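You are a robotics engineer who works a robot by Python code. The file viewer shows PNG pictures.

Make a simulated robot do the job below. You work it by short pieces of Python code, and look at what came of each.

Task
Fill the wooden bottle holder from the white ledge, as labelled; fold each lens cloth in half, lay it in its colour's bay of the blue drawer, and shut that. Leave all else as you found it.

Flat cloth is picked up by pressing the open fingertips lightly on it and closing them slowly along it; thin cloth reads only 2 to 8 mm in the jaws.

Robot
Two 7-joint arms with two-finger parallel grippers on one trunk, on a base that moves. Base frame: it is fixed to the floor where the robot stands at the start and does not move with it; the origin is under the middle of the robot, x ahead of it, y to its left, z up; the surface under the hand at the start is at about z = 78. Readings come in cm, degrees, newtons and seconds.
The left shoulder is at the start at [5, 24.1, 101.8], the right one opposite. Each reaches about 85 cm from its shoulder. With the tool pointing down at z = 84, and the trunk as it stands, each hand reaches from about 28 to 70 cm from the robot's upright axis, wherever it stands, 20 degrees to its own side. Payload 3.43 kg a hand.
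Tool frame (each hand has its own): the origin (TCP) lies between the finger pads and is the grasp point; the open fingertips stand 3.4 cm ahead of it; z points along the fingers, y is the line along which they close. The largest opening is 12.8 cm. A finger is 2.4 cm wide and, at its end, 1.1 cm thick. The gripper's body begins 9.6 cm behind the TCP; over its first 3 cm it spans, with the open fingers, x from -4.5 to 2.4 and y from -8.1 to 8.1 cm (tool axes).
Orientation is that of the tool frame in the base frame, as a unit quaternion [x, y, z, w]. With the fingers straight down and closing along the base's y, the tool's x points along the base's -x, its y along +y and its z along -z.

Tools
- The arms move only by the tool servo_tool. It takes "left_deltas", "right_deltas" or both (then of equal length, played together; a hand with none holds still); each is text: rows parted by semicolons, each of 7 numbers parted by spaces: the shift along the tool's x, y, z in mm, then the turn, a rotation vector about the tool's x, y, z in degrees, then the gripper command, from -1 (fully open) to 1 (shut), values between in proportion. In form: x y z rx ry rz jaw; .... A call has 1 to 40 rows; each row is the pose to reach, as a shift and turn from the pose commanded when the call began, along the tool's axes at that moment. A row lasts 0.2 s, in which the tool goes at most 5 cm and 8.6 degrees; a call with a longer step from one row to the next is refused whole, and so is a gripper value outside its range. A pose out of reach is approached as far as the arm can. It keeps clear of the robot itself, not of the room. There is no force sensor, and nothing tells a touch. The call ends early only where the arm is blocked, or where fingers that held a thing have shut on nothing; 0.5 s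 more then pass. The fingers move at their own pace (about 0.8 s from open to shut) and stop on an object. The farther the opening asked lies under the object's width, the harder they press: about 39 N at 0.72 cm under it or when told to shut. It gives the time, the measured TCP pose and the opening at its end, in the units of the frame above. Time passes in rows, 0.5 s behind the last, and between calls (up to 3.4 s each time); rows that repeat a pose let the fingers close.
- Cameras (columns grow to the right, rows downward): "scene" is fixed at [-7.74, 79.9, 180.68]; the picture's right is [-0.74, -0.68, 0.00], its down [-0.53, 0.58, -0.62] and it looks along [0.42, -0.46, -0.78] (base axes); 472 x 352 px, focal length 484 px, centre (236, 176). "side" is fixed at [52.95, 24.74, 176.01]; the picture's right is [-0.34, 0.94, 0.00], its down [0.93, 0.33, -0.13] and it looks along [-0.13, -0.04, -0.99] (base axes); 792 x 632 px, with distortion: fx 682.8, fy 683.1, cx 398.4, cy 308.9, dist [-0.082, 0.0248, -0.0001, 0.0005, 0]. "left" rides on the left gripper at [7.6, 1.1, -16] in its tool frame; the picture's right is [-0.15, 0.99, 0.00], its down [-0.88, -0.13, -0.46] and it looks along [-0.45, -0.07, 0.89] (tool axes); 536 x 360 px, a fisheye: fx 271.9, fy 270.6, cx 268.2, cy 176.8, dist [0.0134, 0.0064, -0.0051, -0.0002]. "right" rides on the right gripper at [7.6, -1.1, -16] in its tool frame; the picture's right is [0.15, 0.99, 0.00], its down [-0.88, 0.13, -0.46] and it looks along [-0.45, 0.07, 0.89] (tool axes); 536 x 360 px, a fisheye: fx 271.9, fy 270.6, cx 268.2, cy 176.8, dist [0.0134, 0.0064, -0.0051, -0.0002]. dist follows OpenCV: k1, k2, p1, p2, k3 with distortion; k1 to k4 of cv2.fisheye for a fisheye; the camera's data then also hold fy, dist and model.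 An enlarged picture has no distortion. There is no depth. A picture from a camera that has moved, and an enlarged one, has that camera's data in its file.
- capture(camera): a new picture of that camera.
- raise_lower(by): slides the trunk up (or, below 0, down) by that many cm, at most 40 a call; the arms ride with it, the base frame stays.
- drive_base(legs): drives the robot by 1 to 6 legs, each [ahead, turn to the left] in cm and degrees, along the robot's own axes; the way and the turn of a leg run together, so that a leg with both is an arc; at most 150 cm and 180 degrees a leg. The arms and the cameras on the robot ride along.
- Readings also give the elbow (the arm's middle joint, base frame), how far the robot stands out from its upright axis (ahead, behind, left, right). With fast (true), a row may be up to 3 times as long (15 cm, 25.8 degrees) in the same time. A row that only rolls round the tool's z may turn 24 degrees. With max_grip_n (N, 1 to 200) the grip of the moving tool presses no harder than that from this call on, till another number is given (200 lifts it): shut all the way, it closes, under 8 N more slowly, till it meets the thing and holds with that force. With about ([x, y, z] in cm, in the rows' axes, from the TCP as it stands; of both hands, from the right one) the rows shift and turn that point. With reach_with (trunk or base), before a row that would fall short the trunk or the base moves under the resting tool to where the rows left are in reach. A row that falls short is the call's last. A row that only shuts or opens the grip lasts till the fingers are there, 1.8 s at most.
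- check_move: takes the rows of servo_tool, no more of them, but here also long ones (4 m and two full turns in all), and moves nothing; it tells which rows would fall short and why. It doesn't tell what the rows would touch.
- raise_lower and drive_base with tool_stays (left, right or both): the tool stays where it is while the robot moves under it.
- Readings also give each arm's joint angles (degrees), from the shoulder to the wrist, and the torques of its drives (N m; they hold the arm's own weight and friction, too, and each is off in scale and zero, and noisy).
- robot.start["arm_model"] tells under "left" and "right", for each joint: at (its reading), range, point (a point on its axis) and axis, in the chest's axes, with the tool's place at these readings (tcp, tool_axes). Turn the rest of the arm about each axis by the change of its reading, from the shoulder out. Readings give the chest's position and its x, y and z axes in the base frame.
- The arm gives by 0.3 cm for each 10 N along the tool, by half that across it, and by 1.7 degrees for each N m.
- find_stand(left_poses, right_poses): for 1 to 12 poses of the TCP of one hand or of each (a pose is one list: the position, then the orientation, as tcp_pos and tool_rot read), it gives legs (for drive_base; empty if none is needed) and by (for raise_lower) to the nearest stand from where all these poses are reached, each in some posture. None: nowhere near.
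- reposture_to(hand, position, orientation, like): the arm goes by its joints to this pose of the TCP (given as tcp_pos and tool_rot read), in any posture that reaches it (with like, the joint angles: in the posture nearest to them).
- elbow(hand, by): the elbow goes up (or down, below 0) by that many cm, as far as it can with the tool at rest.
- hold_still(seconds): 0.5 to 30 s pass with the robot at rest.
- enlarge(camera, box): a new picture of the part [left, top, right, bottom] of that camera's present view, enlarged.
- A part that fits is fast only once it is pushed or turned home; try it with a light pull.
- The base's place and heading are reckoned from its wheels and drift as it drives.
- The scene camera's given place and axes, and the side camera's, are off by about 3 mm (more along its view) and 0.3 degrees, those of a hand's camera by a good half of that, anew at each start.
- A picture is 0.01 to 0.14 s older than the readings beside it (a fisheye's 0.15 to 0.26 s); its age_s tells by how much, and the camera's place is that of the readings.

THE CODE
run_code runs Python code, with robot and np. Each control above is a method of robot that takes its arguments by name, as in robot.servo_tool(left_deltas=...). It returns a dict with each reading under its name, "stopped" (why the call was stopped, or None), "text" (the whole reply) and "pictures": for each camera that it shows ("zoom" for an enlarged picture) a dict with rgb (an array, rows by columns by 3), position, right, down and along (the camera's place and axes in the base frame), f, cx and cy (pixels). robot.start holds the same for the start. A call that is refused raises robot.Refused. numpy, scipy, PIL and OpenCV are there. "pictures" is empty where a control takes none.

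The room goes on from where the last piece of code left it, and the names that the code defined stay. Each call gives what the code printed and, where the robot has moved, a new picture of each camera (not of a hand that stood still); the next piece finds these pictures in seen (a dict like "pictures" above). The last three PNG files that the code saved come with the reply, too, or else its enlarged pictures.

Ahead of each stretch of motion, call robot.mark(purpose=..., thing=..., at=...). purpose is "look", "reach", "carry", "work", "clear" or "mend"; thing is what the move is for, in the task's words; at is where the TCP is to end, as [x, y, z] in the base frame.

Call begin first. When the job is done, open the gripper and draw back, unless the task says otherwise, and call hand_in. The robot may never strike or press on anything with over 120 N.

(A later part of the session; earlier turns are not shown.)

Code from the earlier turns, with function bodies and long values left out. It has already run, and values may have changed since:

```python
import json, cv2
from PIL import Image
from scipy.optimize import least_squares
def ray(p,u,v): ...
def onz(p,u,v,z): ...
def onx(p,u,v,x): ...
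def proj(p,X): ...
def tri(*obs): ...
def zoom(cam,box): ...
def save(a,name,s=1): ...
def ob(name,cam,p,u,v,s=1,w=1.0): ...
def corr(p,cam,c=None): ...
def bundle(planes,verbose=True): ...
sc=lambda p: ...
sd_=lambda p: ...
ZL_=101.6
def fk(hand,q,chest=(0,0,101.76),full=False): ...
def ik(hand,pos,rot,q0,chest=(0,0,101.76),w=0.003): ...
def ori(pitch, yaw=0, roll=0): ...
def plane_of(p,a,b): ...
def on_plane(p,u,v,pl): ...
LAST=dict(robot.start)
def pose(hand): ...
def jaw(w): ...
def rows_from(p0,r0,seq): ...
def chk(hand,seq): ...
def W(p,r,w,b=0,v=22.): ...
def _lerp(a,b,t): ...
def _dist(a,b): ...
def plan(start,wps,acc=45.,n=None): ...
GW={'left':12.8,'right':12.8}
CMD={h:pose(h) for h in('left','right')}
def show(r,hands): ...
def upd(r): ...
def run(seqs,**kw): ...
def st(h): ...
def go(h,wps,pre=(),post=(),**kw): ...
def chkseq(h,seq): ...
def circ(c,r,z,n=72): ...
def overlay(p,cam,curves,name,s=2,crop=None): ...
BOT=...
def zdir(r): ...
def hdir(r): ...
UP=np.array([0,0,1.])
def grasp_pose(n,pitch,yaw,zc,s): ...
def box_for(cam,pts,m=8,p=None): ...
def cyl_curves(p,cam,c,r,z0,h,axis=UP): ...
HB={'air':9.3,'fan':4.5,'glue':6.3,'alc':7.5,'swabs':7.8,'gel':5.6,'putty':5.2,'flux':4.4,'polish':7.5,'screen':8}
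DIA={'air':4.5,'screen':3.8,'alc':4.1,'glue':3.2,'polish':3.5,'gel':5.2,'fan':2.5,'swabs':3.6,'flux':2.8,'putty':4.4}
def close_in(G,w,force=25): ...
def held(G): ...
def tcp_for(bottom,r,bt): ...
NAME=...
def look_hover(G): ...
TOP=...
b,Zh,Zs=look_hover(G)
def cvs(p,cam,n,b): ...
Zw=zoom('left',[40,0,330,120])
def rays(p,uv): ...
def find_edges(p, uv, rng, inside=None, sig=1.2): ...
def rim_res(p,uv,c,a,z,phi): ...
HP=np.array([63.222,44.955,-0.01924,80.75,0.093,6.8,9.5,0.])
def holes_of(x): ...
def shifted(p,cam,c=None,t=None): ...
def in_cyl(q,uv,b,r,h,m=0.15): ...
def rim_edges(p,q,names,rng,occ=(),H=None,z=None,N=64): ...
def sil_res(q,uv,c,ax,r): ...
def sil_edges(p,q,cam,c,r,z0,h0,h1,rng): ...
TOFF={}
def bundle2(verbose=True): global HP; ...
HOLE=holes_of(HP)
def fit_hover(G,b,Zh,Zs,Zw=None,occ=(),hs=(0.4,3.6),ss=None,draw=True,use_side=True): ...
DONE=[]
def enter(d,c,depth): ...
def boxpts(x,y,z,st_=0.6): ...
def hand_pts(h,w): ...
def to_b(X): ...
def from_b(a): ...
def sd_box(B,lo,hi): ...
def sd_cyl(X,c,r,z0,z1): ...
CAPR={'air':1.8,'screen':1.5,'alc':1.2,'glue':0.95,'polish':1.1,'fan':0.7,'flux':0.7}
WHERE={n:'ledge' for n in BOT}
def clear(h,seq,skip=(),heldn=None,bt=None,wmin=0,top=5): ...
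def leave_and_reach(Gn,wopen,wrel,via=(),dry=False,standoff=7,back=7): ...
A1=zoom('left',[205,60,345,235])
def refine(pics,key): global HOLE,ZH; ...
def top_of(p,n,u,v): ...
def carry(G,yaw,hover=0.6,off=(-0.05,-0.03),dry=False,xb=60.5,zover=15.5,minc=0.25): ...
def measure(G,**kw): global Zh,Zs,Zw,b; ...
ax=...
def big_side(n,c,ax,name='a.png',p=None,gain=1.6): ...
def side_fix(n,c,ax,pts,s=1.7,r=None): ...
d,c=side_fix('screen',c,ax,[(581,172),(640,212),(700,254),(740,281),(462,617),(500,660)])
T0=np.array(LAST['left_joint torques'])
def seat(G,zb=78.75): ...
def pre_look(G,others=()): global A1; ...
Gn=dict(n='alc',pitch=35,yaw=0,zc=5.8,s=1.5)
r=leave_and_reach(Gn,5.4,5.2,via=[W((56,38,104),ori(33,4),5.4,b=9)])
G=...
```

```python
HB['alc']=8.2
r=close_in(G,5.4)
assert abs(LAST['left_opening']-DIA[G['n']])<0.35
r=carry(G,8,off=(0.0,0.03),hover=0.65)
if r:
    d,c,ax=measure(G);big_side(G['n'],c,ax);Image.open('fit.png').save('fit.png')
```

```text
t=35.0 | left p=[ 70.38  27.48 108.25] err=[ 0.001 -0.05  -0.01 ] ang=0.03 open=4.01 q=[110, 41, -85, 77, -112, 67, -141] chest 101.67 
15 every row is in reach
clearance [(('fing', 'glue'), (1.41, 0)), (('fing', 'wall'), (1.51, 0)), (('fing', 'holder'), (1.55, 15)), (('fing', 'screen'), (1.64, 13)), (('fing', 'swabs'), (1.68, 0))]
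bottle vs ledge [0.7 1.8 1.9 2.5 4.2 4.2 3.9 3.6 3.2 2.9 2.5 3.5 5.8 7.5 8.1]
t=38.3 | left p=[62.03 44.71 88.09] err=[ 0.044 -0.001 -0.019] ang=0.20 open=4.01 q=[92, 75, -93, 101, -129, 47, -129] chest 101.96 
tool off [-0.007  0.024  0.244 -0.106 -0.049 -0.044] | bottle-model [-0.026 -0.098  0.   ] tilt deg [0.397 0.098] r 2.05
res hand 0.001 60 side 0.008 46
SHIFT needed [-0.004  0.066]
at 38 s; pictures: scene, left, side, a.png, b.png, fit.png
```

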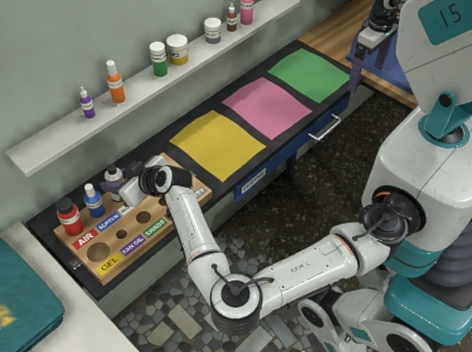

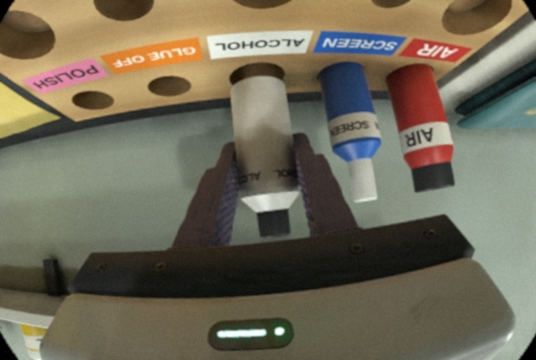

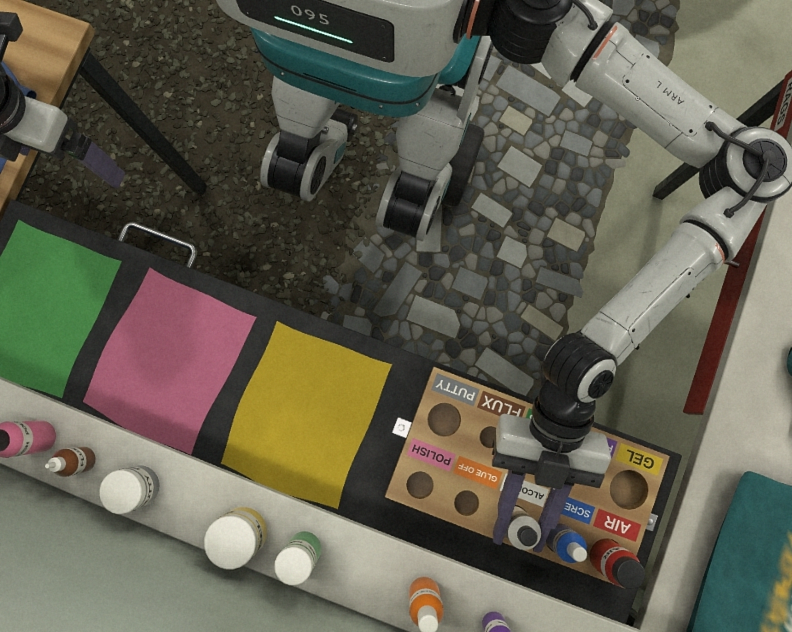

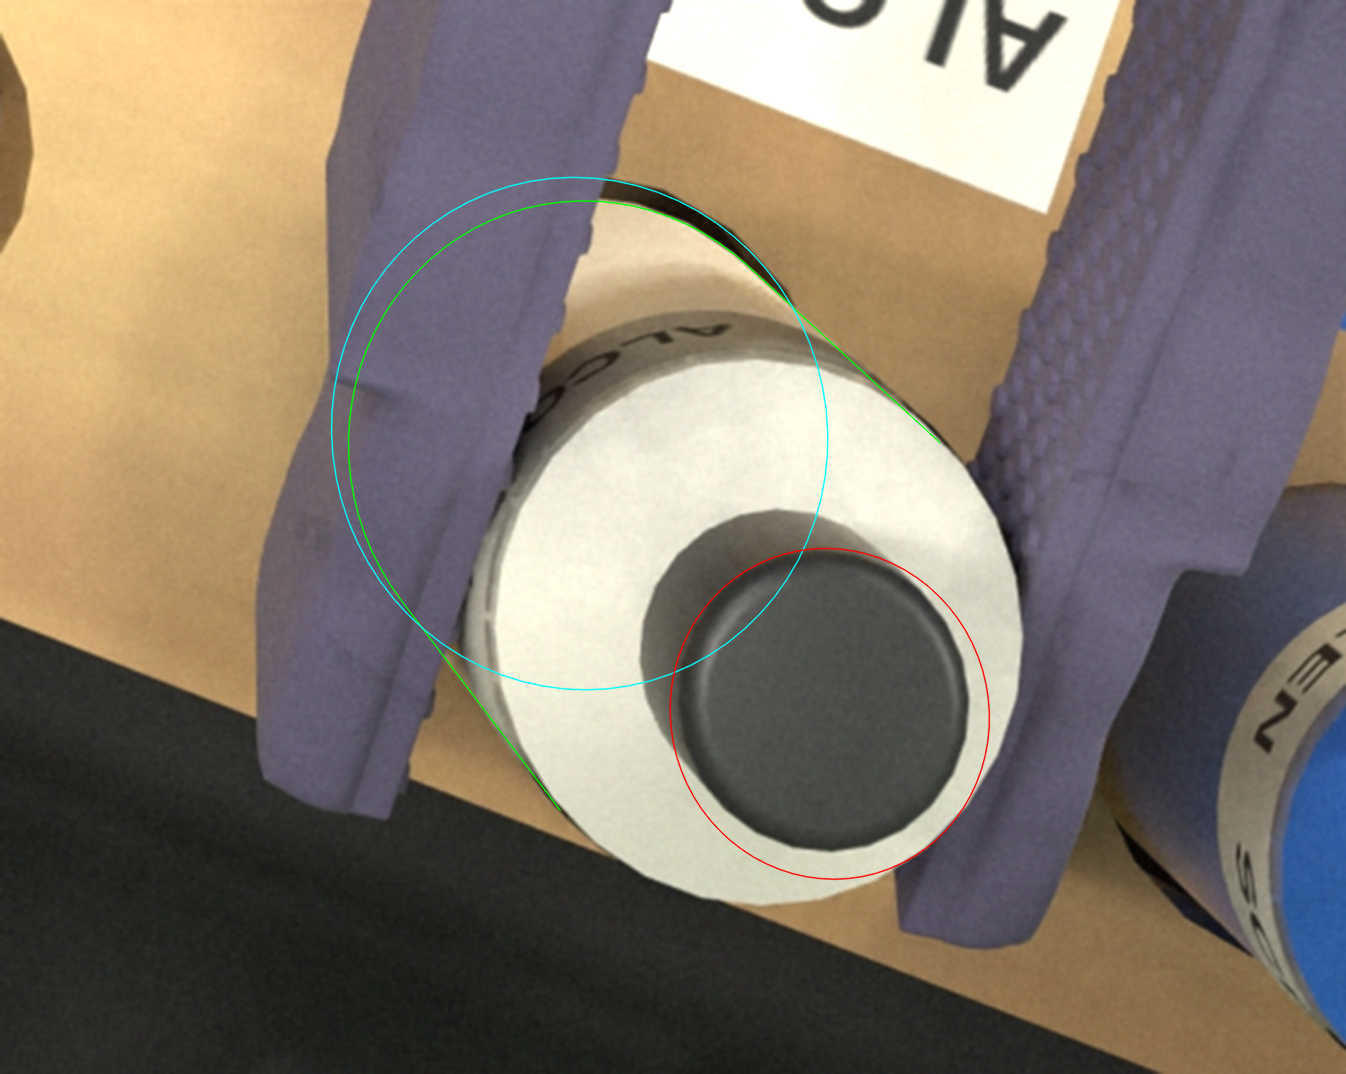

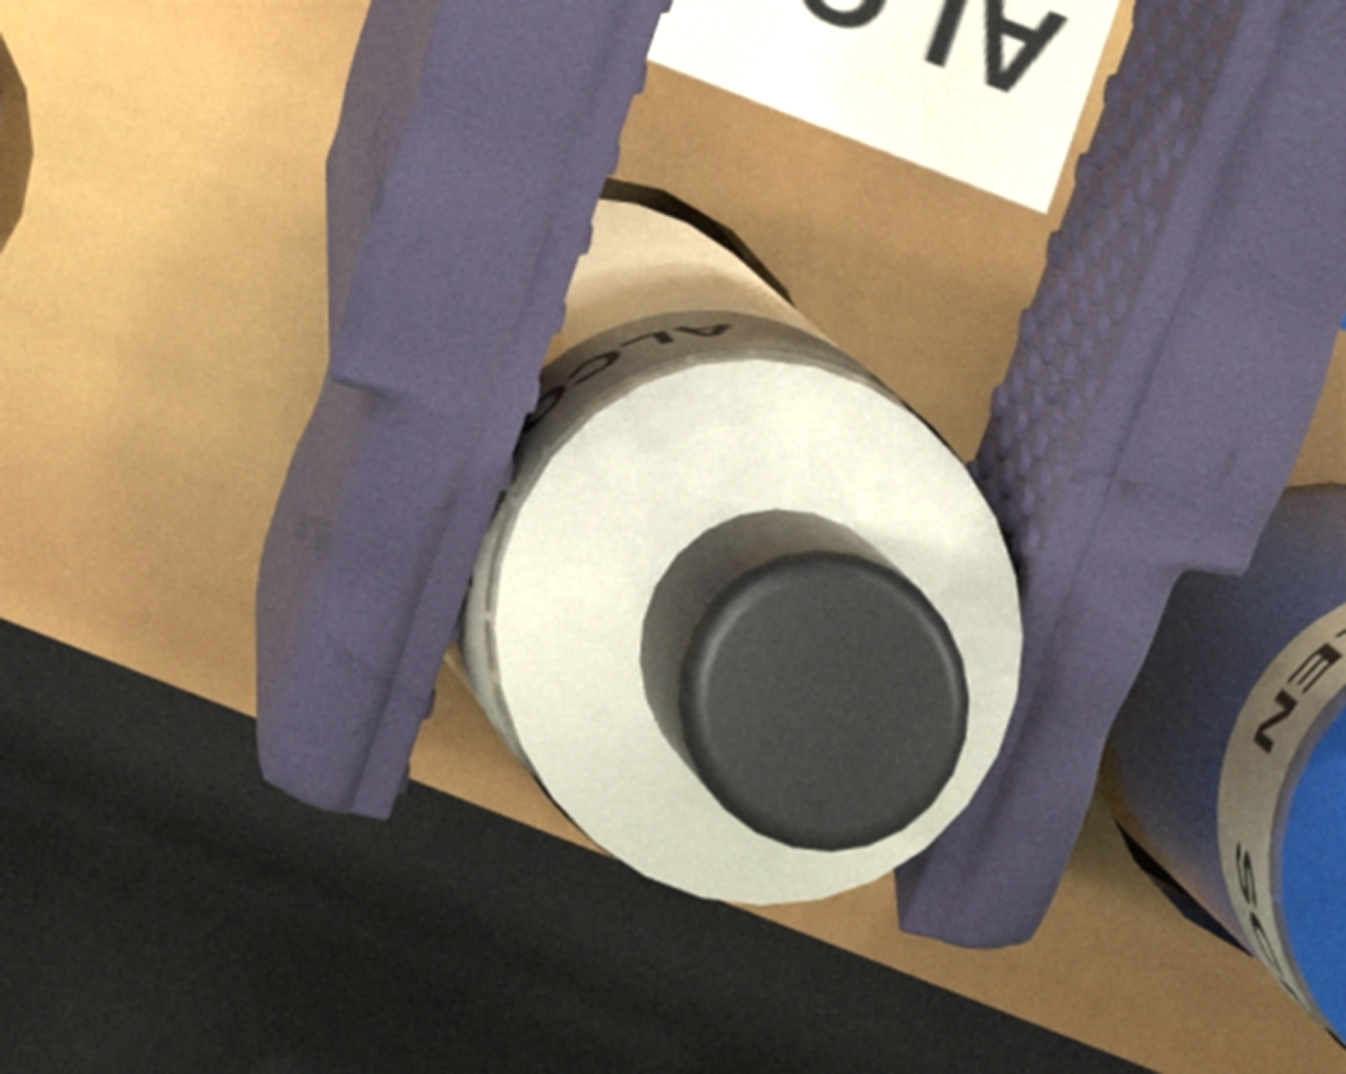

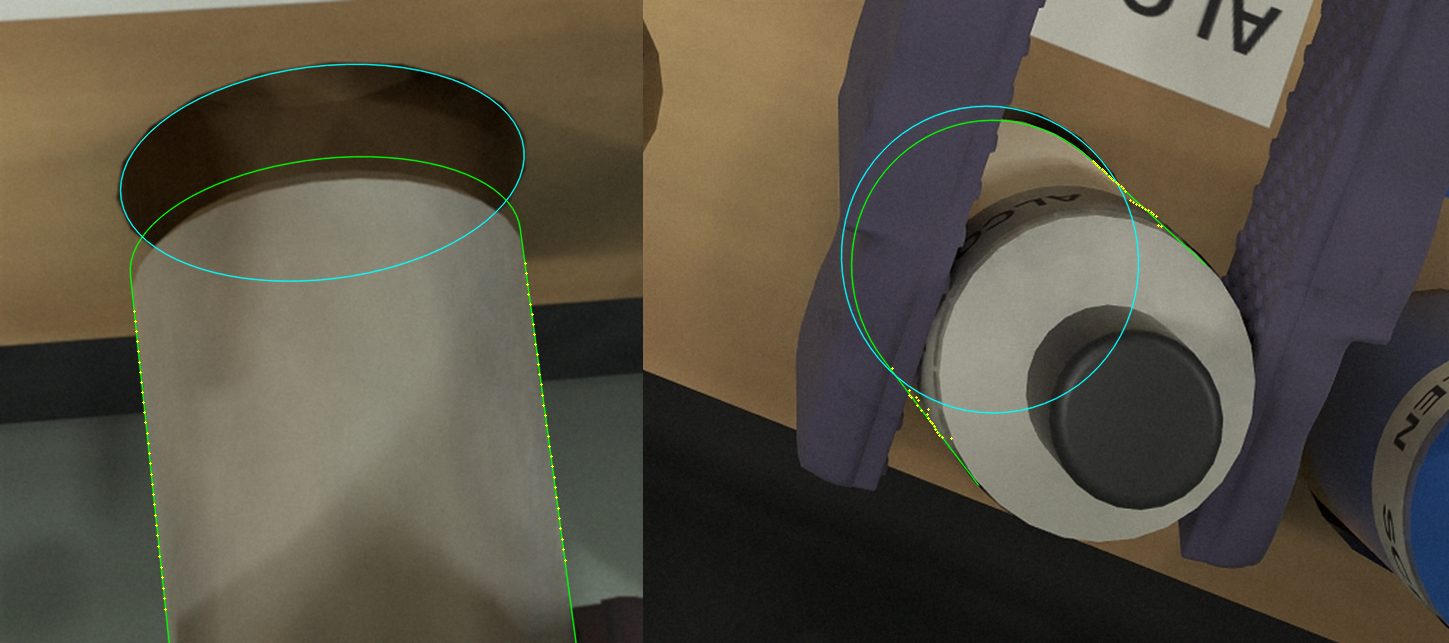

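```python
p,q=pose('left');print(Zh['age_s'],Zw['age_s'],q.inv().apply(Zh['position']-p),Zh['position'],Zw['position'])
for k in ('robot x, y, heading','chest position','chest axes','trunk travel left (down, up)','left_elbow'): print(k,LAST[k])
print(fk('left',LAST['left_joint angles'],LAST['chest position'])[0],p)
cp=robot.capture(camera='left');print(cp['text'],cp['pictures']['left']['age_s'],cp['pictures']['left']['position'])
d,c,ax=measure(G)
```

```text
0.216 0.216 [  7.604   1.124 -15.877] [44.68 43.4  90.99] [44.68 43.4  90.99]
robot x, y, heading [0.0, -0.41, -0.3]
chest position [0.01, 0.01, 101.96]
chest axes [[1.0, 0.0, -0.0002], [0.0, 1.0, -0.0001], [0.0002, 0.0001, 1.0]]
trunk travel left (down, up) [-18.9, 21.2]
left_elbow [15.1, 53.5, 102.3]
[62.029 44.768 88.136] [62.03 44.71 88.09]
taken 0.216 [44.68 43.4  90.99]
tool off [-0.005  0.023  0.245 -0.102 -0.049 -0.04 ] | bottle-model [-0.029 -0.098  0.   ] tilt deg [0.379 0.095] r 2.05
res hand 0.001 60 side 0.01 45
SHIFT needed [-0.003  0.067]
at 38 s; pictures: fit.png
```

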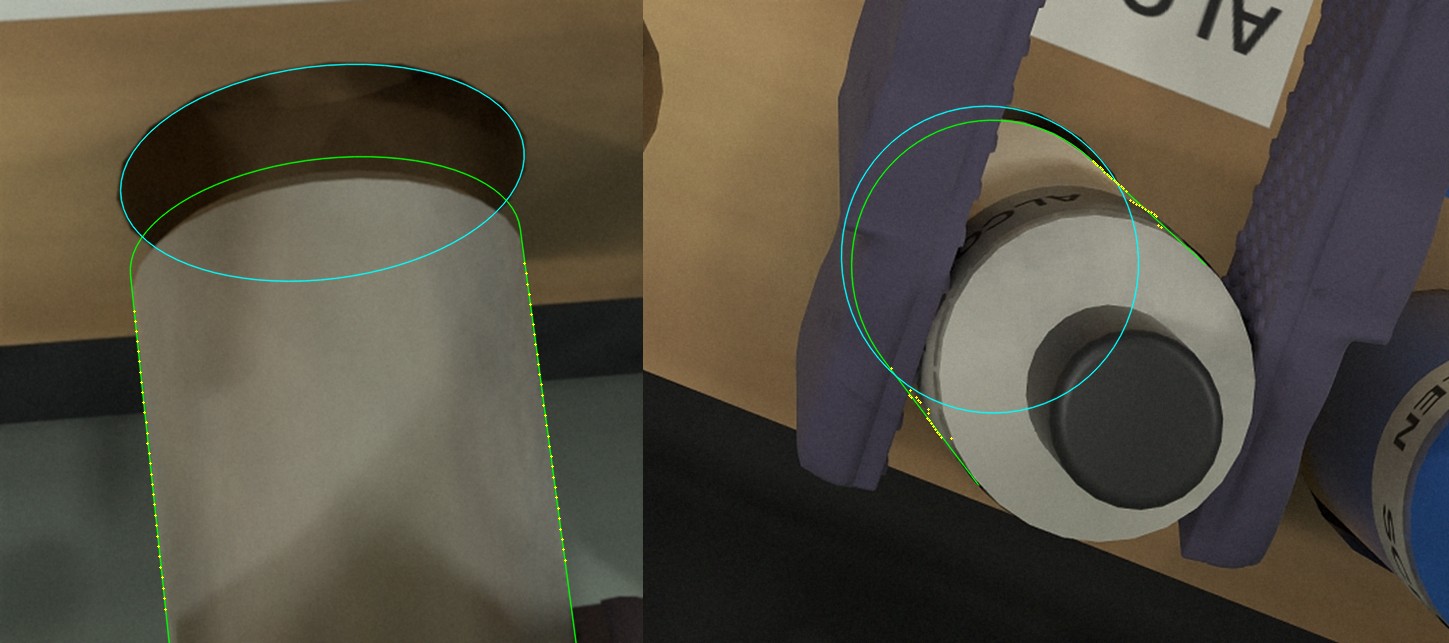

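```python
def insert(G,d,zb=78.75):
    p,r=CMD['left'];d=np.r_[d,0];dz=(p+r.apply(held(G)))[2]-zb
    a=p+d-UP*0.15;e=p+d-UP*dz
    seq=[(p+d*0.8-UP*0.05,r,0),(a,r,0)]+plan((a,r,0),[W(e,r,0,v=3.5)],acc=15)
    T0=np.array(LAST['left_joint torques']);res=run({'left':seq});pp,qq=pose('left')
    print('bottom z',(pp+qq.apply(held(G)))[2].round(2),'dT',np.array(LAST['left_joint torques'])-T0)
    WHERE[G['n']]='holder';DONE.append(G['n']);return res
r=insert(G,d)
Z=zoom('left',[190,50,340,240])
```

```text
t=40.1 | left p=[62.   44.75 85.46] err=[ 0.017 -0.028  0.05 ] ang=0.08 open=4.01 q=[89, 74, -94, 101, -133, 44, -126] chest 101.97 
bottom z 78.8 dT [-1.44  1.21 -0.73  0.37 -0.01  0.08  0.09]
at 40 s; pictures: scene, left, side, 106_zoom.png
```

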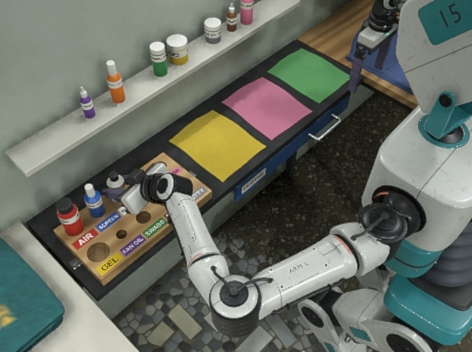

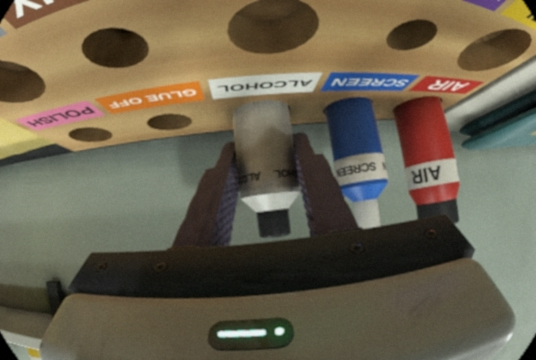

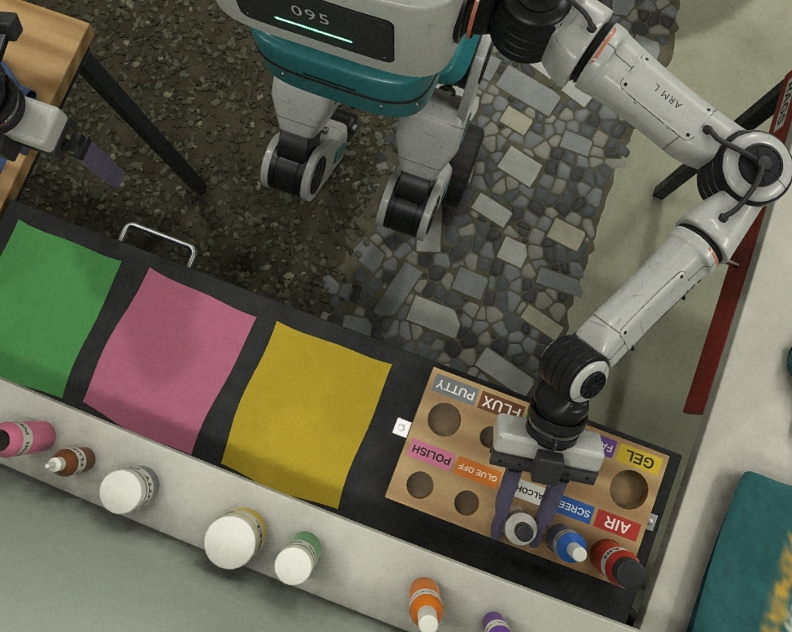

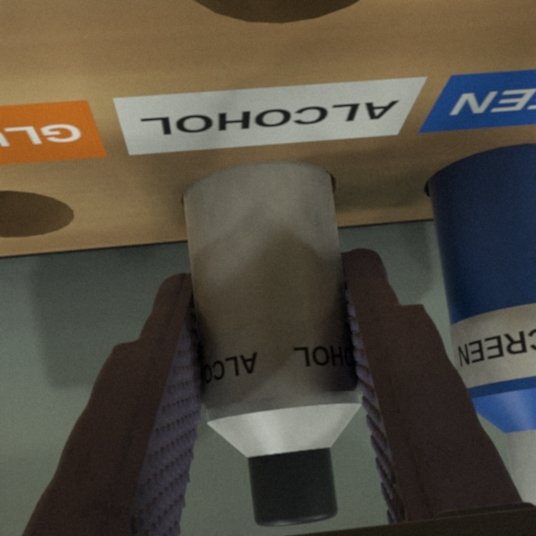

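```python
def leave_and_grasp(Gn,wopen,wrel,via=(),dry=False,standoff=7,back=7,lift=1.0,minc=0.3):
    p,q=CMD['left']
    gp,gr=grasp_pose(**Gn);pre=gp-standoff*hdir(gr)+1.2*UP
    wps=[W(p-zdir(q)*back+UP*lift,q,wrel,b=3.5,v=18)]+list(via)+[W(pre,gr,wopen,b=2.5),W(gp,gr,wopen,v=10)]
    seq=plan((p,q,wrel),wps);g0=GW['left'];GW['left']=wrel
    t=chkseq('left',seq);print(len(seq),t);c=clear('left',seq,top=7);GW['left']=g0
    if dry or 'every row' not in t or c<minc: print('not run');return
    robot.mark(purpose='clear',thing=NAME[G['n']]+' bottle',at=(p-zdir(q)*back).round(1).tolist())
    run({'left':[(p,q,wrel)]})
    assert LAST['left_opening']>wrel-0.4
    robot.mark(purpose='reach',thing=NAME[Gn['n']]+' bottle',at=gp.round(1).tolist())
    r=run({'left':seq+[(gp,gr,wopen),(gp,gr,0)]},max_grip_n=25)
    assert abs(LAST['left_opening']-DIA[Gn['n']])<0.4
    return r
def meas_show(G,**kw):
    global d,c,ax
    d,c,ax=measure(G,**kw);n=G['n']
    p=dict(Zs);im=cv2.GaussianBlur(p['rgb'].astype(np.float32),(0,0),0.8);p['rgb']=np.clip((im-im.mean())*1.5+115,0,255).astype(np.uint8);q=sd_(p)
    cv=[(k[i:i+3],(0,255,0)) for k in cyl_curves(q,'none',c,DIA[n]/2,c[2],HB[n],ax) for i in range(0,len(k)-2,4)]
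    overlay(q,'none',cv,'a.png',1.7)
Gn=dict(n='glue',pitch=35,yaw=4,zc=4.9,s=1.8)
r=leave_and_grasp(Gn,4.8,5.3,via=[W((56,38,101),ori(35,6),5.0,b=8)])
if r:
    G=Gn;r=carry(G,6,off=(0.0,0.07),hover=0.65)
    if r: meas_show(G,hs=(0.4,2.6))
```

```text
14 every row is in reach
clearance [(('fing', 'alc'), (0.5, 0)), (('fing', 'glue'), (0.8, 12)), (('fing', 'screen'), (0.98, 0)), (('fing', 'holder'), (1.89, 0)), (('fing', 'wall'), (1.99, 13)), (('fing', 'ledge'), (2.9, 13)), (('fing', 'fan'), (3.19, 12))]
t=40.9 | left p=[62.   44.73 85.45] err=[ 0.017 -0.048  0.04 ] ang=0.04 open=5.30 q=[89, 74, -94, 101, -133, 44, -126] chest 101.96 
t=45.4 | left p=[ 69.66  33.83 107.51] err=[-0.037 -0.009 -0.022] ang=0.27 open=3.07 q=[108, 48, -82, 78, -113, 68, -144] chest 101.79 
13 every row is in reach
clearance [(('fing', 'holder'), (0.82, 13)), (('fing', 'alc'), (1.91, 13)), (('fing', 'wall'), (2.15, 0)), (('bottle', 'wall'), (2.78, 0)), (('fing', 'ledge'), (2.83, 7))]
bottle vs ledge [0.7 1.8 1.9 3.  4.6 4.2 3.7 3.3 3.  3.8 5.9 7.6 8.2]
t=48.4 | left p=[61.63 37.93 87.37] err=[ 0.022 -0.027 -0.011] ang=0.13 open=3.07 q=[92, 70, -94, 108, -136, 52, -119] chest 101.73 
tool off [-0.016  0.008  0.016 -0.03   0.014 -0.066] | bottle-model [ 0.041 -0.095  0.   ] tilt deg [-0.428  0.138] r 1.591
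res hand 0.007 60 side 0.015 49
SHIFT needed [-0.033  0.045]
at 48 s; pictures: scene, left, side, fit.png, a.png
```

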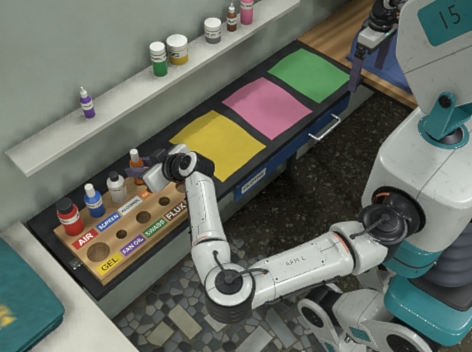

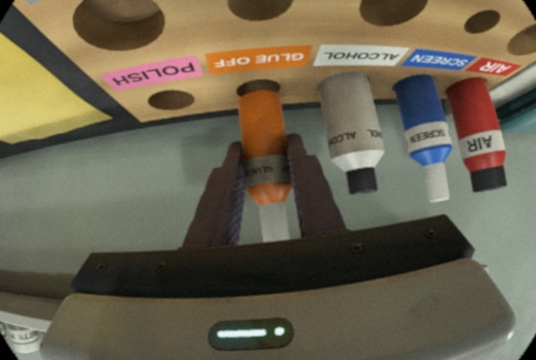

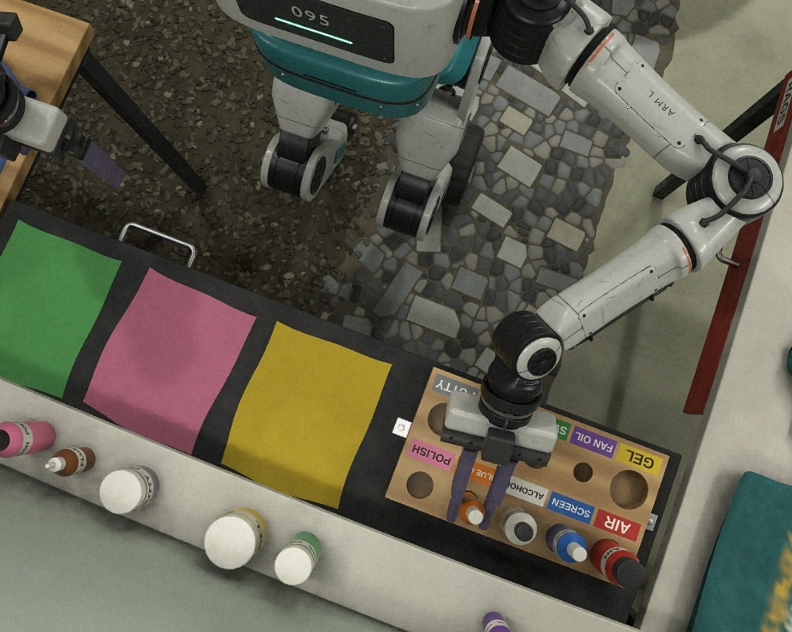

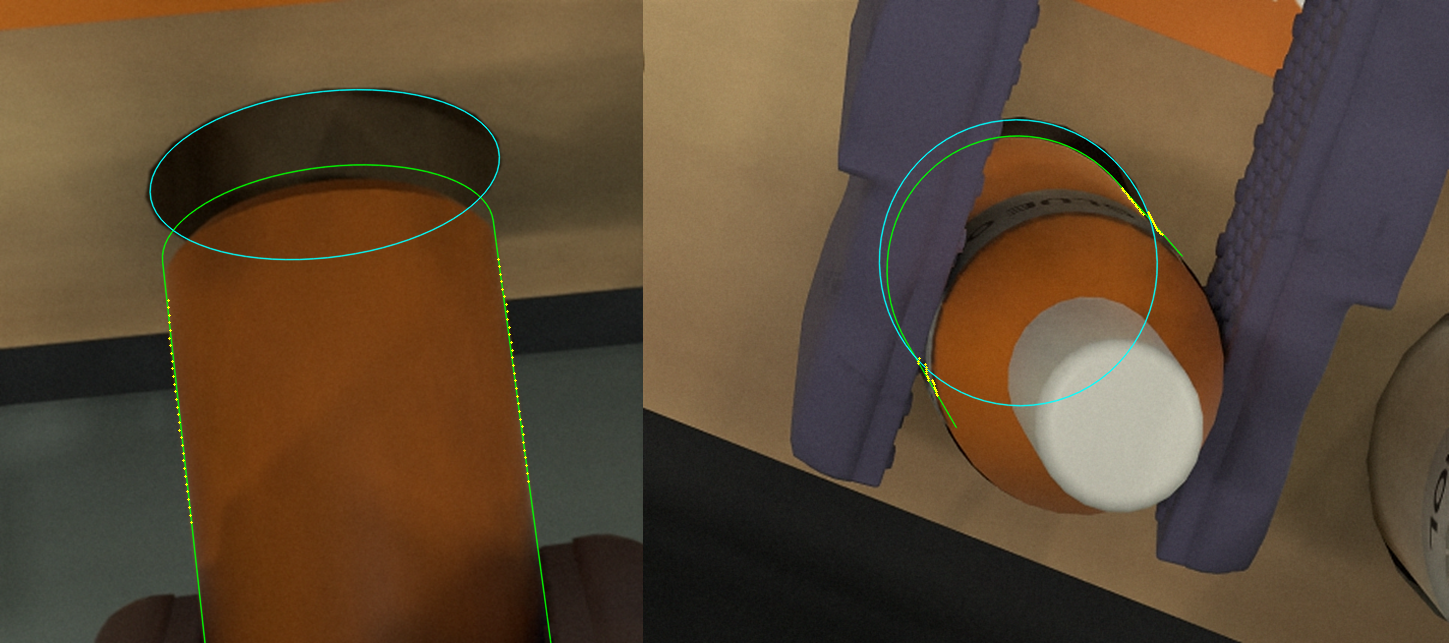

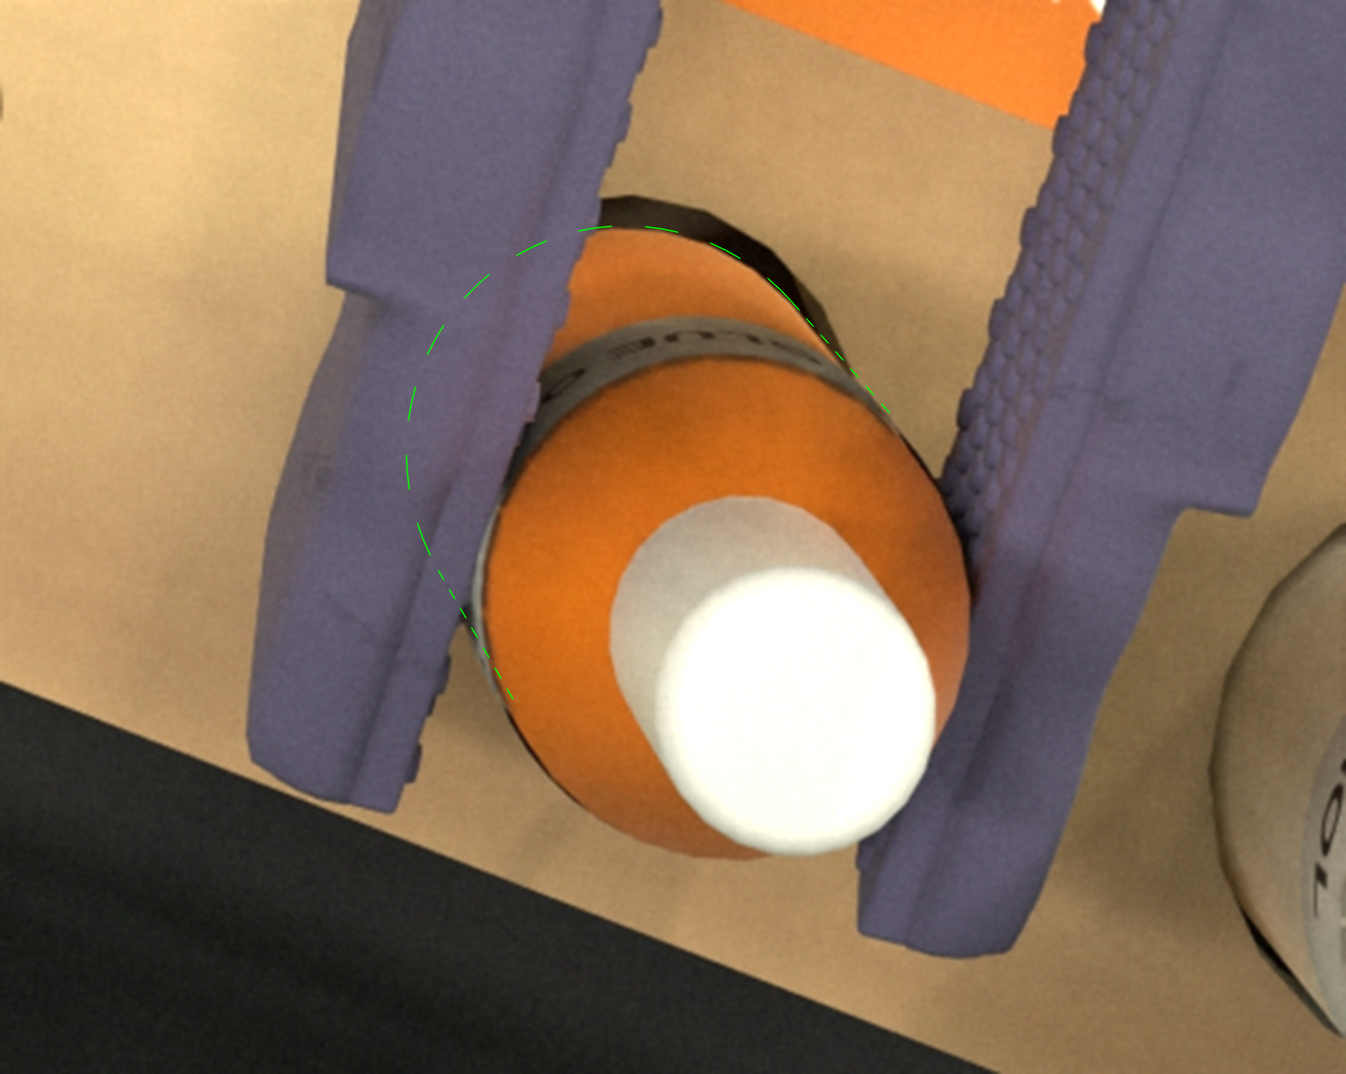

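```python
r=insert(G,d)
for pt,yw in[(30,-10),(30,-15),(33,-18),(28,-6)]:
    Gn=dict(n='polish',pitch=pt,yaw=yw,zc=5.4,s=1.8)
    leave_and_grasp(Gn,4.7,4.6,via=[W((56,20,103),ori(32,-4),4.7,b=12)],dry=True)
```

```text
t=50.2 | left p=[61.56 37.95 84.71] err=[-0.015 -0.052  0.028] ang=0.13 open=3.07 q=[88, 70, -94, 107, -140, 50, -116] chest 101.73 
bottom z 78.77 dT [-0.42  0.65 -0.36  0.22  0.    0.13  0.05]
20 every row is in reach
clearance [(('fing', 'glue'), (0.58, 0)), (('fing', 'polish'), (0.6, 18)), (('fing', 'flux'), (0.67, 18)), (('fing', 'holder'), (1.16, 0)), (('fing', 'alc'), (1.19, 0)), (('fing', 'wall'), (1.74, 19)), (('fing', 'ledge'), (3.46, 19))]
not run
20 every row is in reach
clearance [(('fing', 'glue'), (0.58, 0)), (('fing', 'polish'), (0.6, 18)), (('fing', 'flux'), (0.62, 17)), (('fing', 'holder'), (1.16, 0)), (('fing', 'alc'), (1.19, 0)), (('fing', 'wall'), (1.48, 19)), (('fing', 'ledge'), (3.46, 19))]
not run
20 every row is in reach
clearance [(('fing', 'flux'), (0.57, 17)), (('fing', 'glue'), (0.58, 0)), (('fing', 'polish'), (0.6, 18)), (('fing', 'holder'), (1.16, 0)), (('fing', 'alc'), (1.19, 0)), (('fing', 'wall'), (1.32, 19)), (('fing', 'ledge'), (3.42, 19))]
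not run
21 every row is in reach
clearance [(('fing', 'glue'), (0.58, 0)), (('fing', 'polish'), (0.6, 19)), (('fing', 'flux'), (0.68, 19)), (('fing', 'holder'), (1.15, 0)), (('fing', 'alc'), (1.19, 0)), (('fing', 'wall'), (1.97, 20)), (('fing', 'ledge'), (3.49, 20))]
not run
at 50 s; pictures: scene, left, side
```

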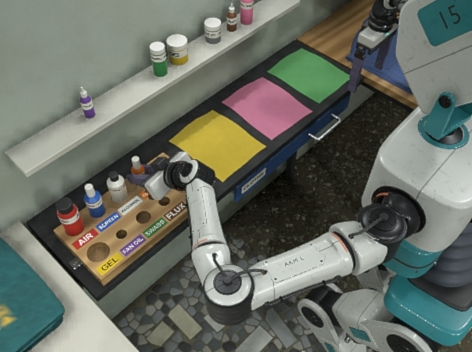

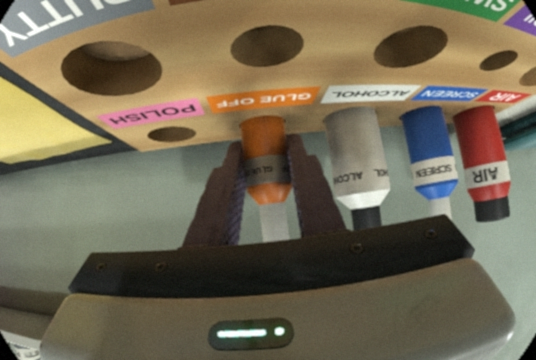

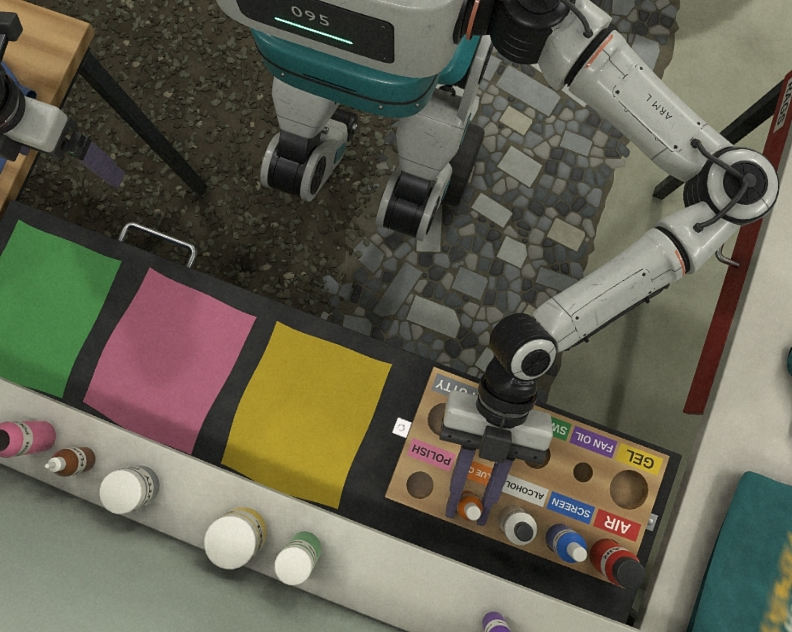

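```python
Gn=dict(n='polish',pitch=32,yaw=-13,zc=5.4,s=1.8)
r=leave_and_grasp(Gn,4.7,4.6,via=[W((56,20,103),ori(33,-4),4.7,b=12)])
if r:
    G=Gn;r=carry(G,3,off=(0.0,0.1),hover=0.65)
    if r: meas_show(G,hs=(0.4,3.0))
```

```text
20 every row is in reach
clearance [(('fing', 'glue'), (0.58, 0)), (('fing', 'polish'), (0.6, 18)), (('fing', 'flux'), (0.64, 18)), (('fing', 'holder'), (1.16, 0)), (('fing', 'alc'), (1.19, 0)), (('fing', 'wall'), (1.57, 19)), (('fing', 'ledge'), (3.43, 19))]
t=50.9 | left p=[61.56 37.95 84.71] err=[-0.015 -0.052  0.028] ang=0.13 open=4.58 q=[88, 70, -94, 108, -140, 50, -116] chest 101.73 
t=56.2 | left p=[ 68.84 -10.79 107.95] err=[-0.039 -0.038 -0.004] ang=0.14 open=3.38 q=[110, -8, -84, 50, -120, 66, -129] chest 101.5 
20 every row is in reach
clearance [(('fing', 'flux'), (1.24, 0)), (('fing', 'holder'), (1.35, 20)), (('fing', 'wall'), (1.78, 0)), (('fing', 'glue'), (2.25, 18)), (('bottle', 'flux'), (2.37, 1))]
bottle vs ledge [0.7 1.8 1.9 2.6 4.2 4.3 4.  3.9 3.8 3.7 3.6 3.6 3.5 3.4 3.1 2.9 4.3 6.6 8.3 8.9]
t=60.7 | left p=[61.43 31.23 87.81] err=[ 0.008 -0.02   0.008] ang=0.16 open=3.38 q=[89, 65, -92, 113, -144, 57, -111] chest 101.83 
tool off [ 0.008  0.008 -0.168 -0.002  0.009 -0.052] | bottle-model [-0.048 -0.079  0.   ] tilt deg [-0.343 -0.164] r 1.743
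res hand 0.007 60 side 0.012 47
SHIFT needed [ 0.028 -0.025]
at 61 s; pictures: scene, left, side, fit.png, a.png
```

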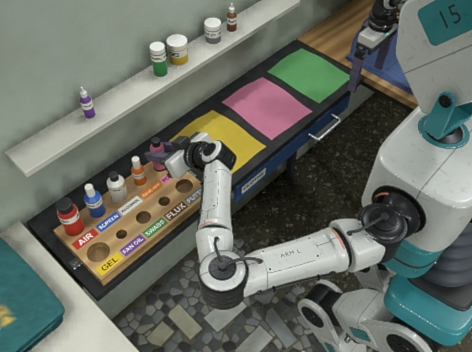

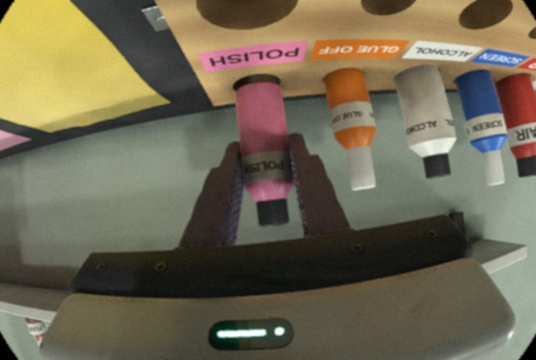

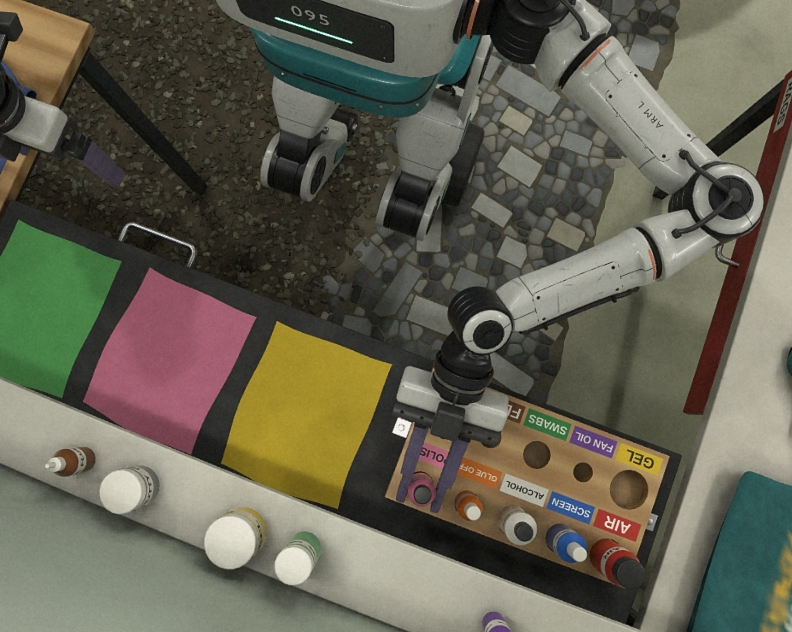

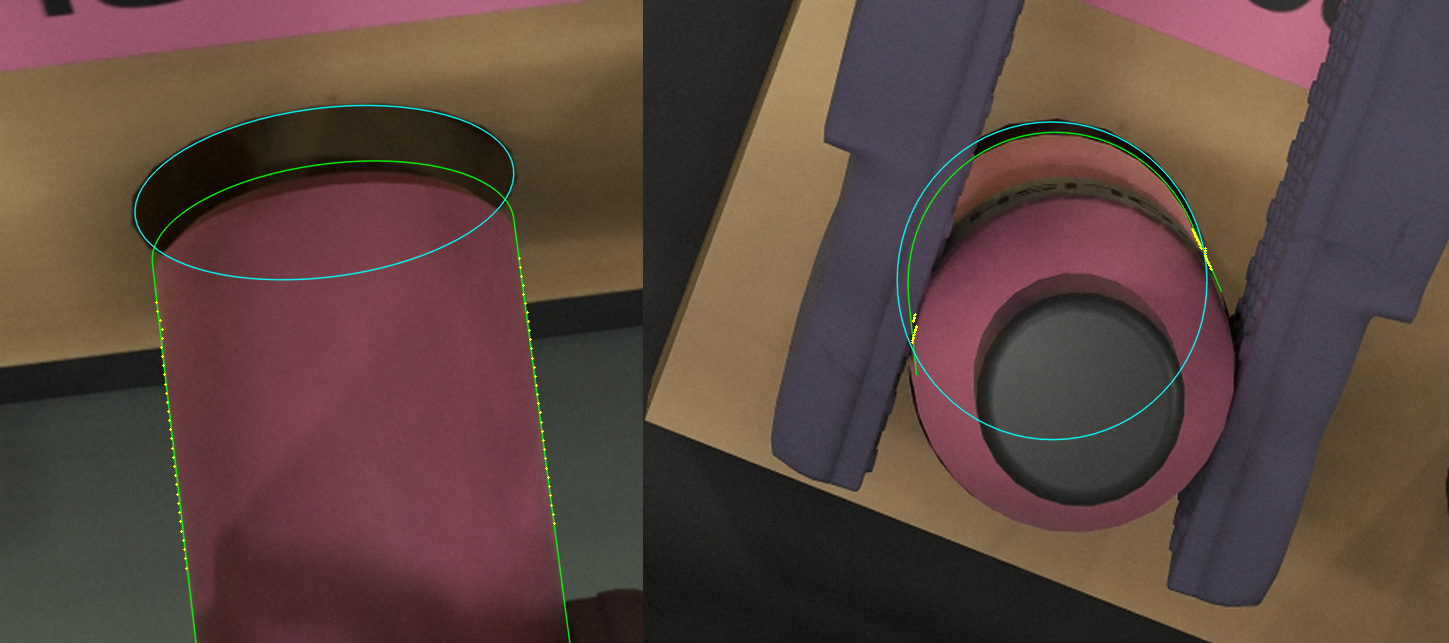

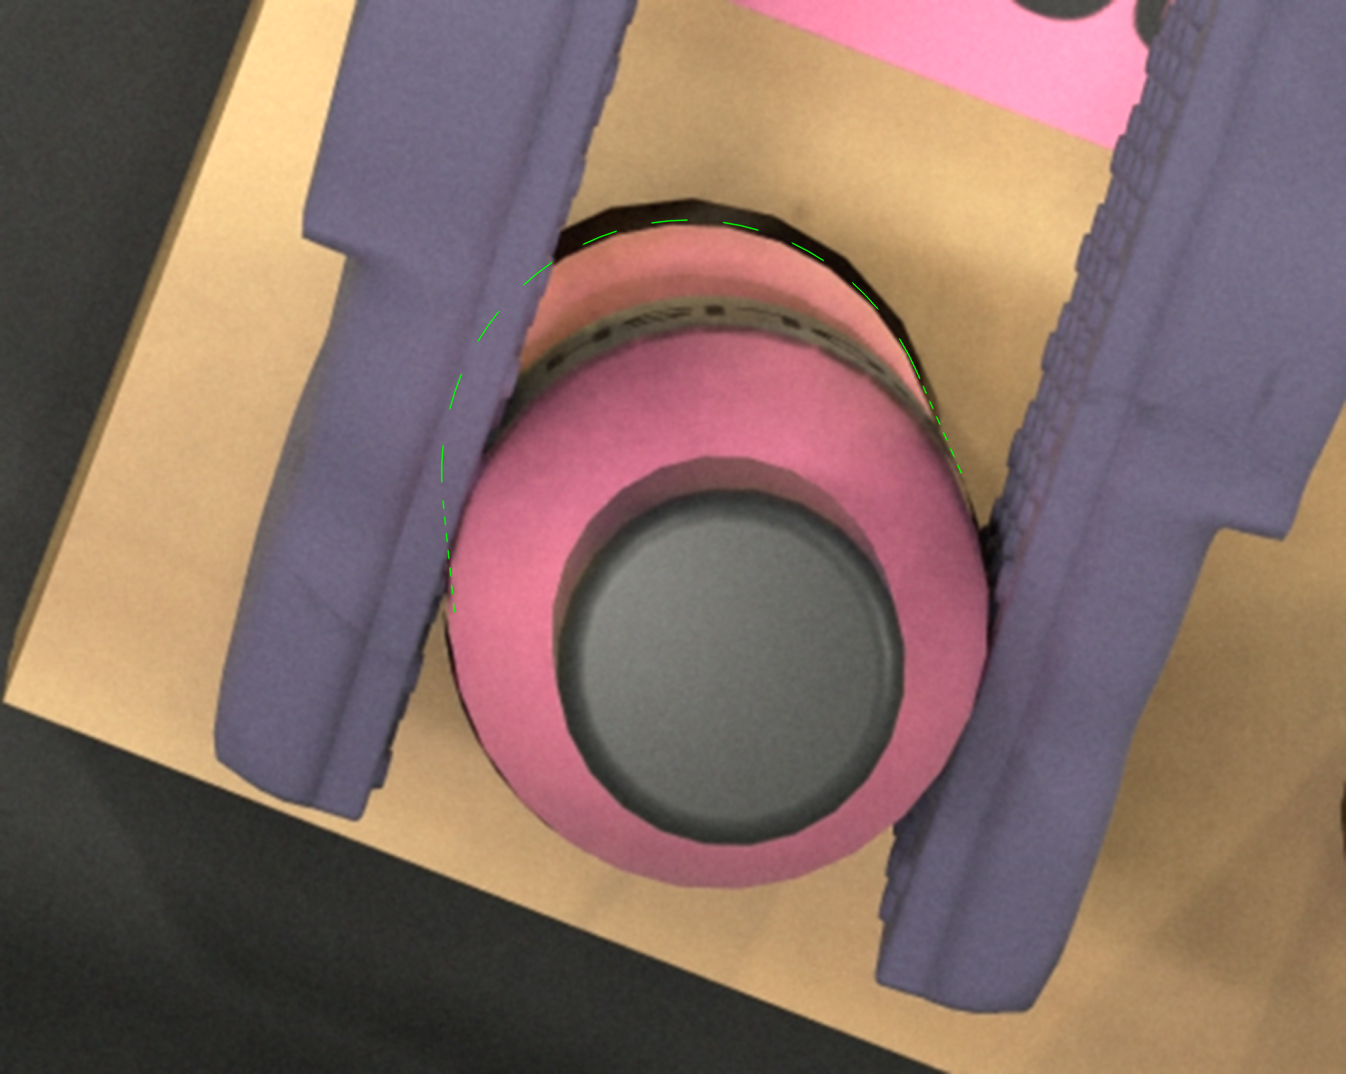

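```python
r=insert(G,np.array([0.0,-0.02]))
assert abs(pose('left')[0][2]-CMD['left'][0][2])<0.25
Gn=dict(n='gel',pitch=35,yaw=-4,zc=4.2,s=1.9)
r=leave_and_grasp(Gn,6.4,4.9,via=[W((56,22,100),ori(34,0),6.2,b=8)])
if r:
    G=Gn;r=carry(G,16,off=(0.0,0.06),hover=0.65,zover=14)
    if r: meas_show(G,hs=(0.4,2.0),ss=(0.3,2.0))
```

```text
t=62.5 | left p=[61.44 31.17 85.15] err=[ 0.018 -0.06   0.046] ang=0.16 open=3.38 q=[86, 64, -93, 113, -148, 55, -108] chest 101.83 
bottom z 78.8 dT [-1.52  0.41 -0.7   0.36  0.18  0.15  0.08]
15 every row is in reach
clearance [(('fing', 'swabs'), (0.04, 14)), (('fing', 'gel'), (0.6, 13)), (('fing', 'polish'), (0.62, 0)), (('fing', 'wall'), (1.03, 14)), (('fing', 'glue'), (1.57, 0)), (('fing', 'holder'), (1.67, 0)), (('fing', 'ledge'), (2.26, 14))]
not run
at 63 s; pictures: scene, left, side
```

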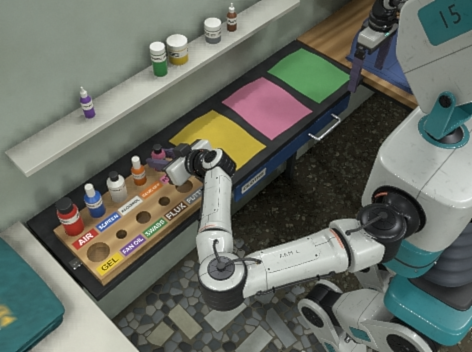

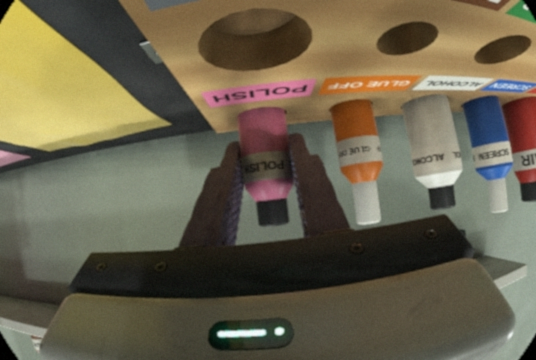

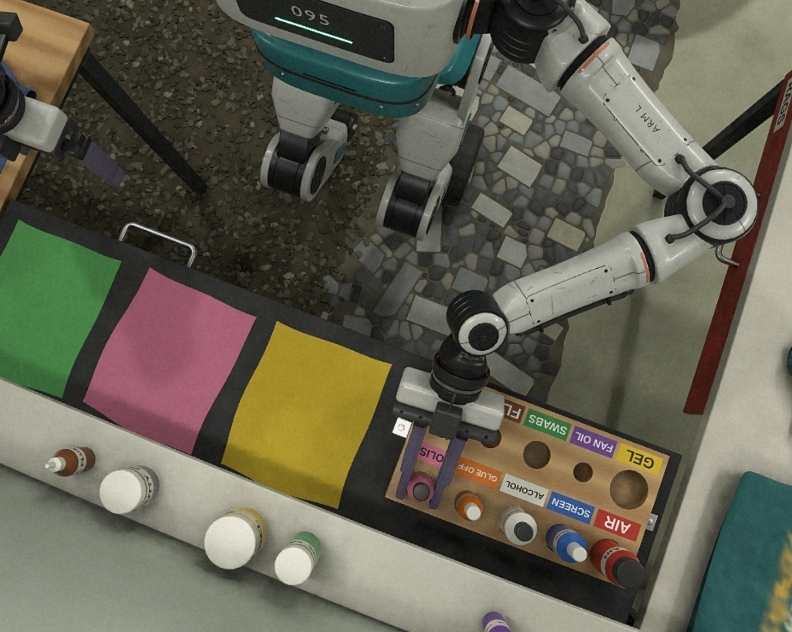

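```python
Gn=dict(n='swabs',pitch=35,yaw=2,zc=5.9,s=1.8)
r=leave_and_grasp(Gn,4.8,4.9,via=[W((56,26,100),ori(34,2),4.8,b=8)])
if r:
    G=Gn;r=carry(G,10,off=(0.0,0.08),hover=0.65,zover=14)
    if r: meas_show(G,hs=(0.4,3.4),ss=(0.3,4.0))
```

```text
14 every row is in reach
clearance [(('fing', 'swabs'), (0.6, 12)), (('fing', 'polish'), (0.62, 0)), (('fing', 'gel'), (0.7, 12)), (('fing', 'glue'), (1.57, 0)), (('fing', 'holder'), (1.69, 0)), (('fing', 'wall'), (1.71, 13)), (('fing', 'ledge'), (3.9, 13))]
t=63.3 | left p=[61.41 31.16 85.05] err=[-0.012 -0.07  -0.054] ang=0.16 open=4.90 q=[86, 64, -93, 113, -149, 55, -108] chest 101.83 
t=67.7 | left p=[ 69.85  20.39 108.49] err=[ 0.014 -0.019 -0.042] ang=0.30 open=3.48 q=[109, 33, -82, 78, -119, 74, -131] chest 101.82 
17 every row is in reach
clearance [(('fing', 'gel'), (1.3, 0)), (('fing', 'holder'), (1.82, 17)), (('fing', 'wall'), (1.83, 0)), (('bottle', 'wall'), (2.18, 0)), (('bottle', 'gel'), (2.43, 0))]
bottle vs ledge [ 0.7  1.8  1.9  2.6  4.6  5.7  6.7  7.8  9.  10.1 11.  11.7 12.2 13.1 14.5 15.6 16. ]
t=71.6 | left p=[52.2  44.84 88.38] err=[-0.038 -0.015 -0.001] ang=0.13 open=3.48 q=[87, 91, -87, 122, -133, 52, -124] chest 101.82 
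tool off [-0.036 -0.017 -0.261 -0.256  0.056 -0.097] | bottle-model [-0.053 -0.068  0.   ] tilt deg [ 0.422 -0.003] r 1.793
res hand 0.007 60 side 0.01 60
SHIFT needed [0.14  0.024]
at 72 s; pictures: scene, left, side, fit.png, a.png
```

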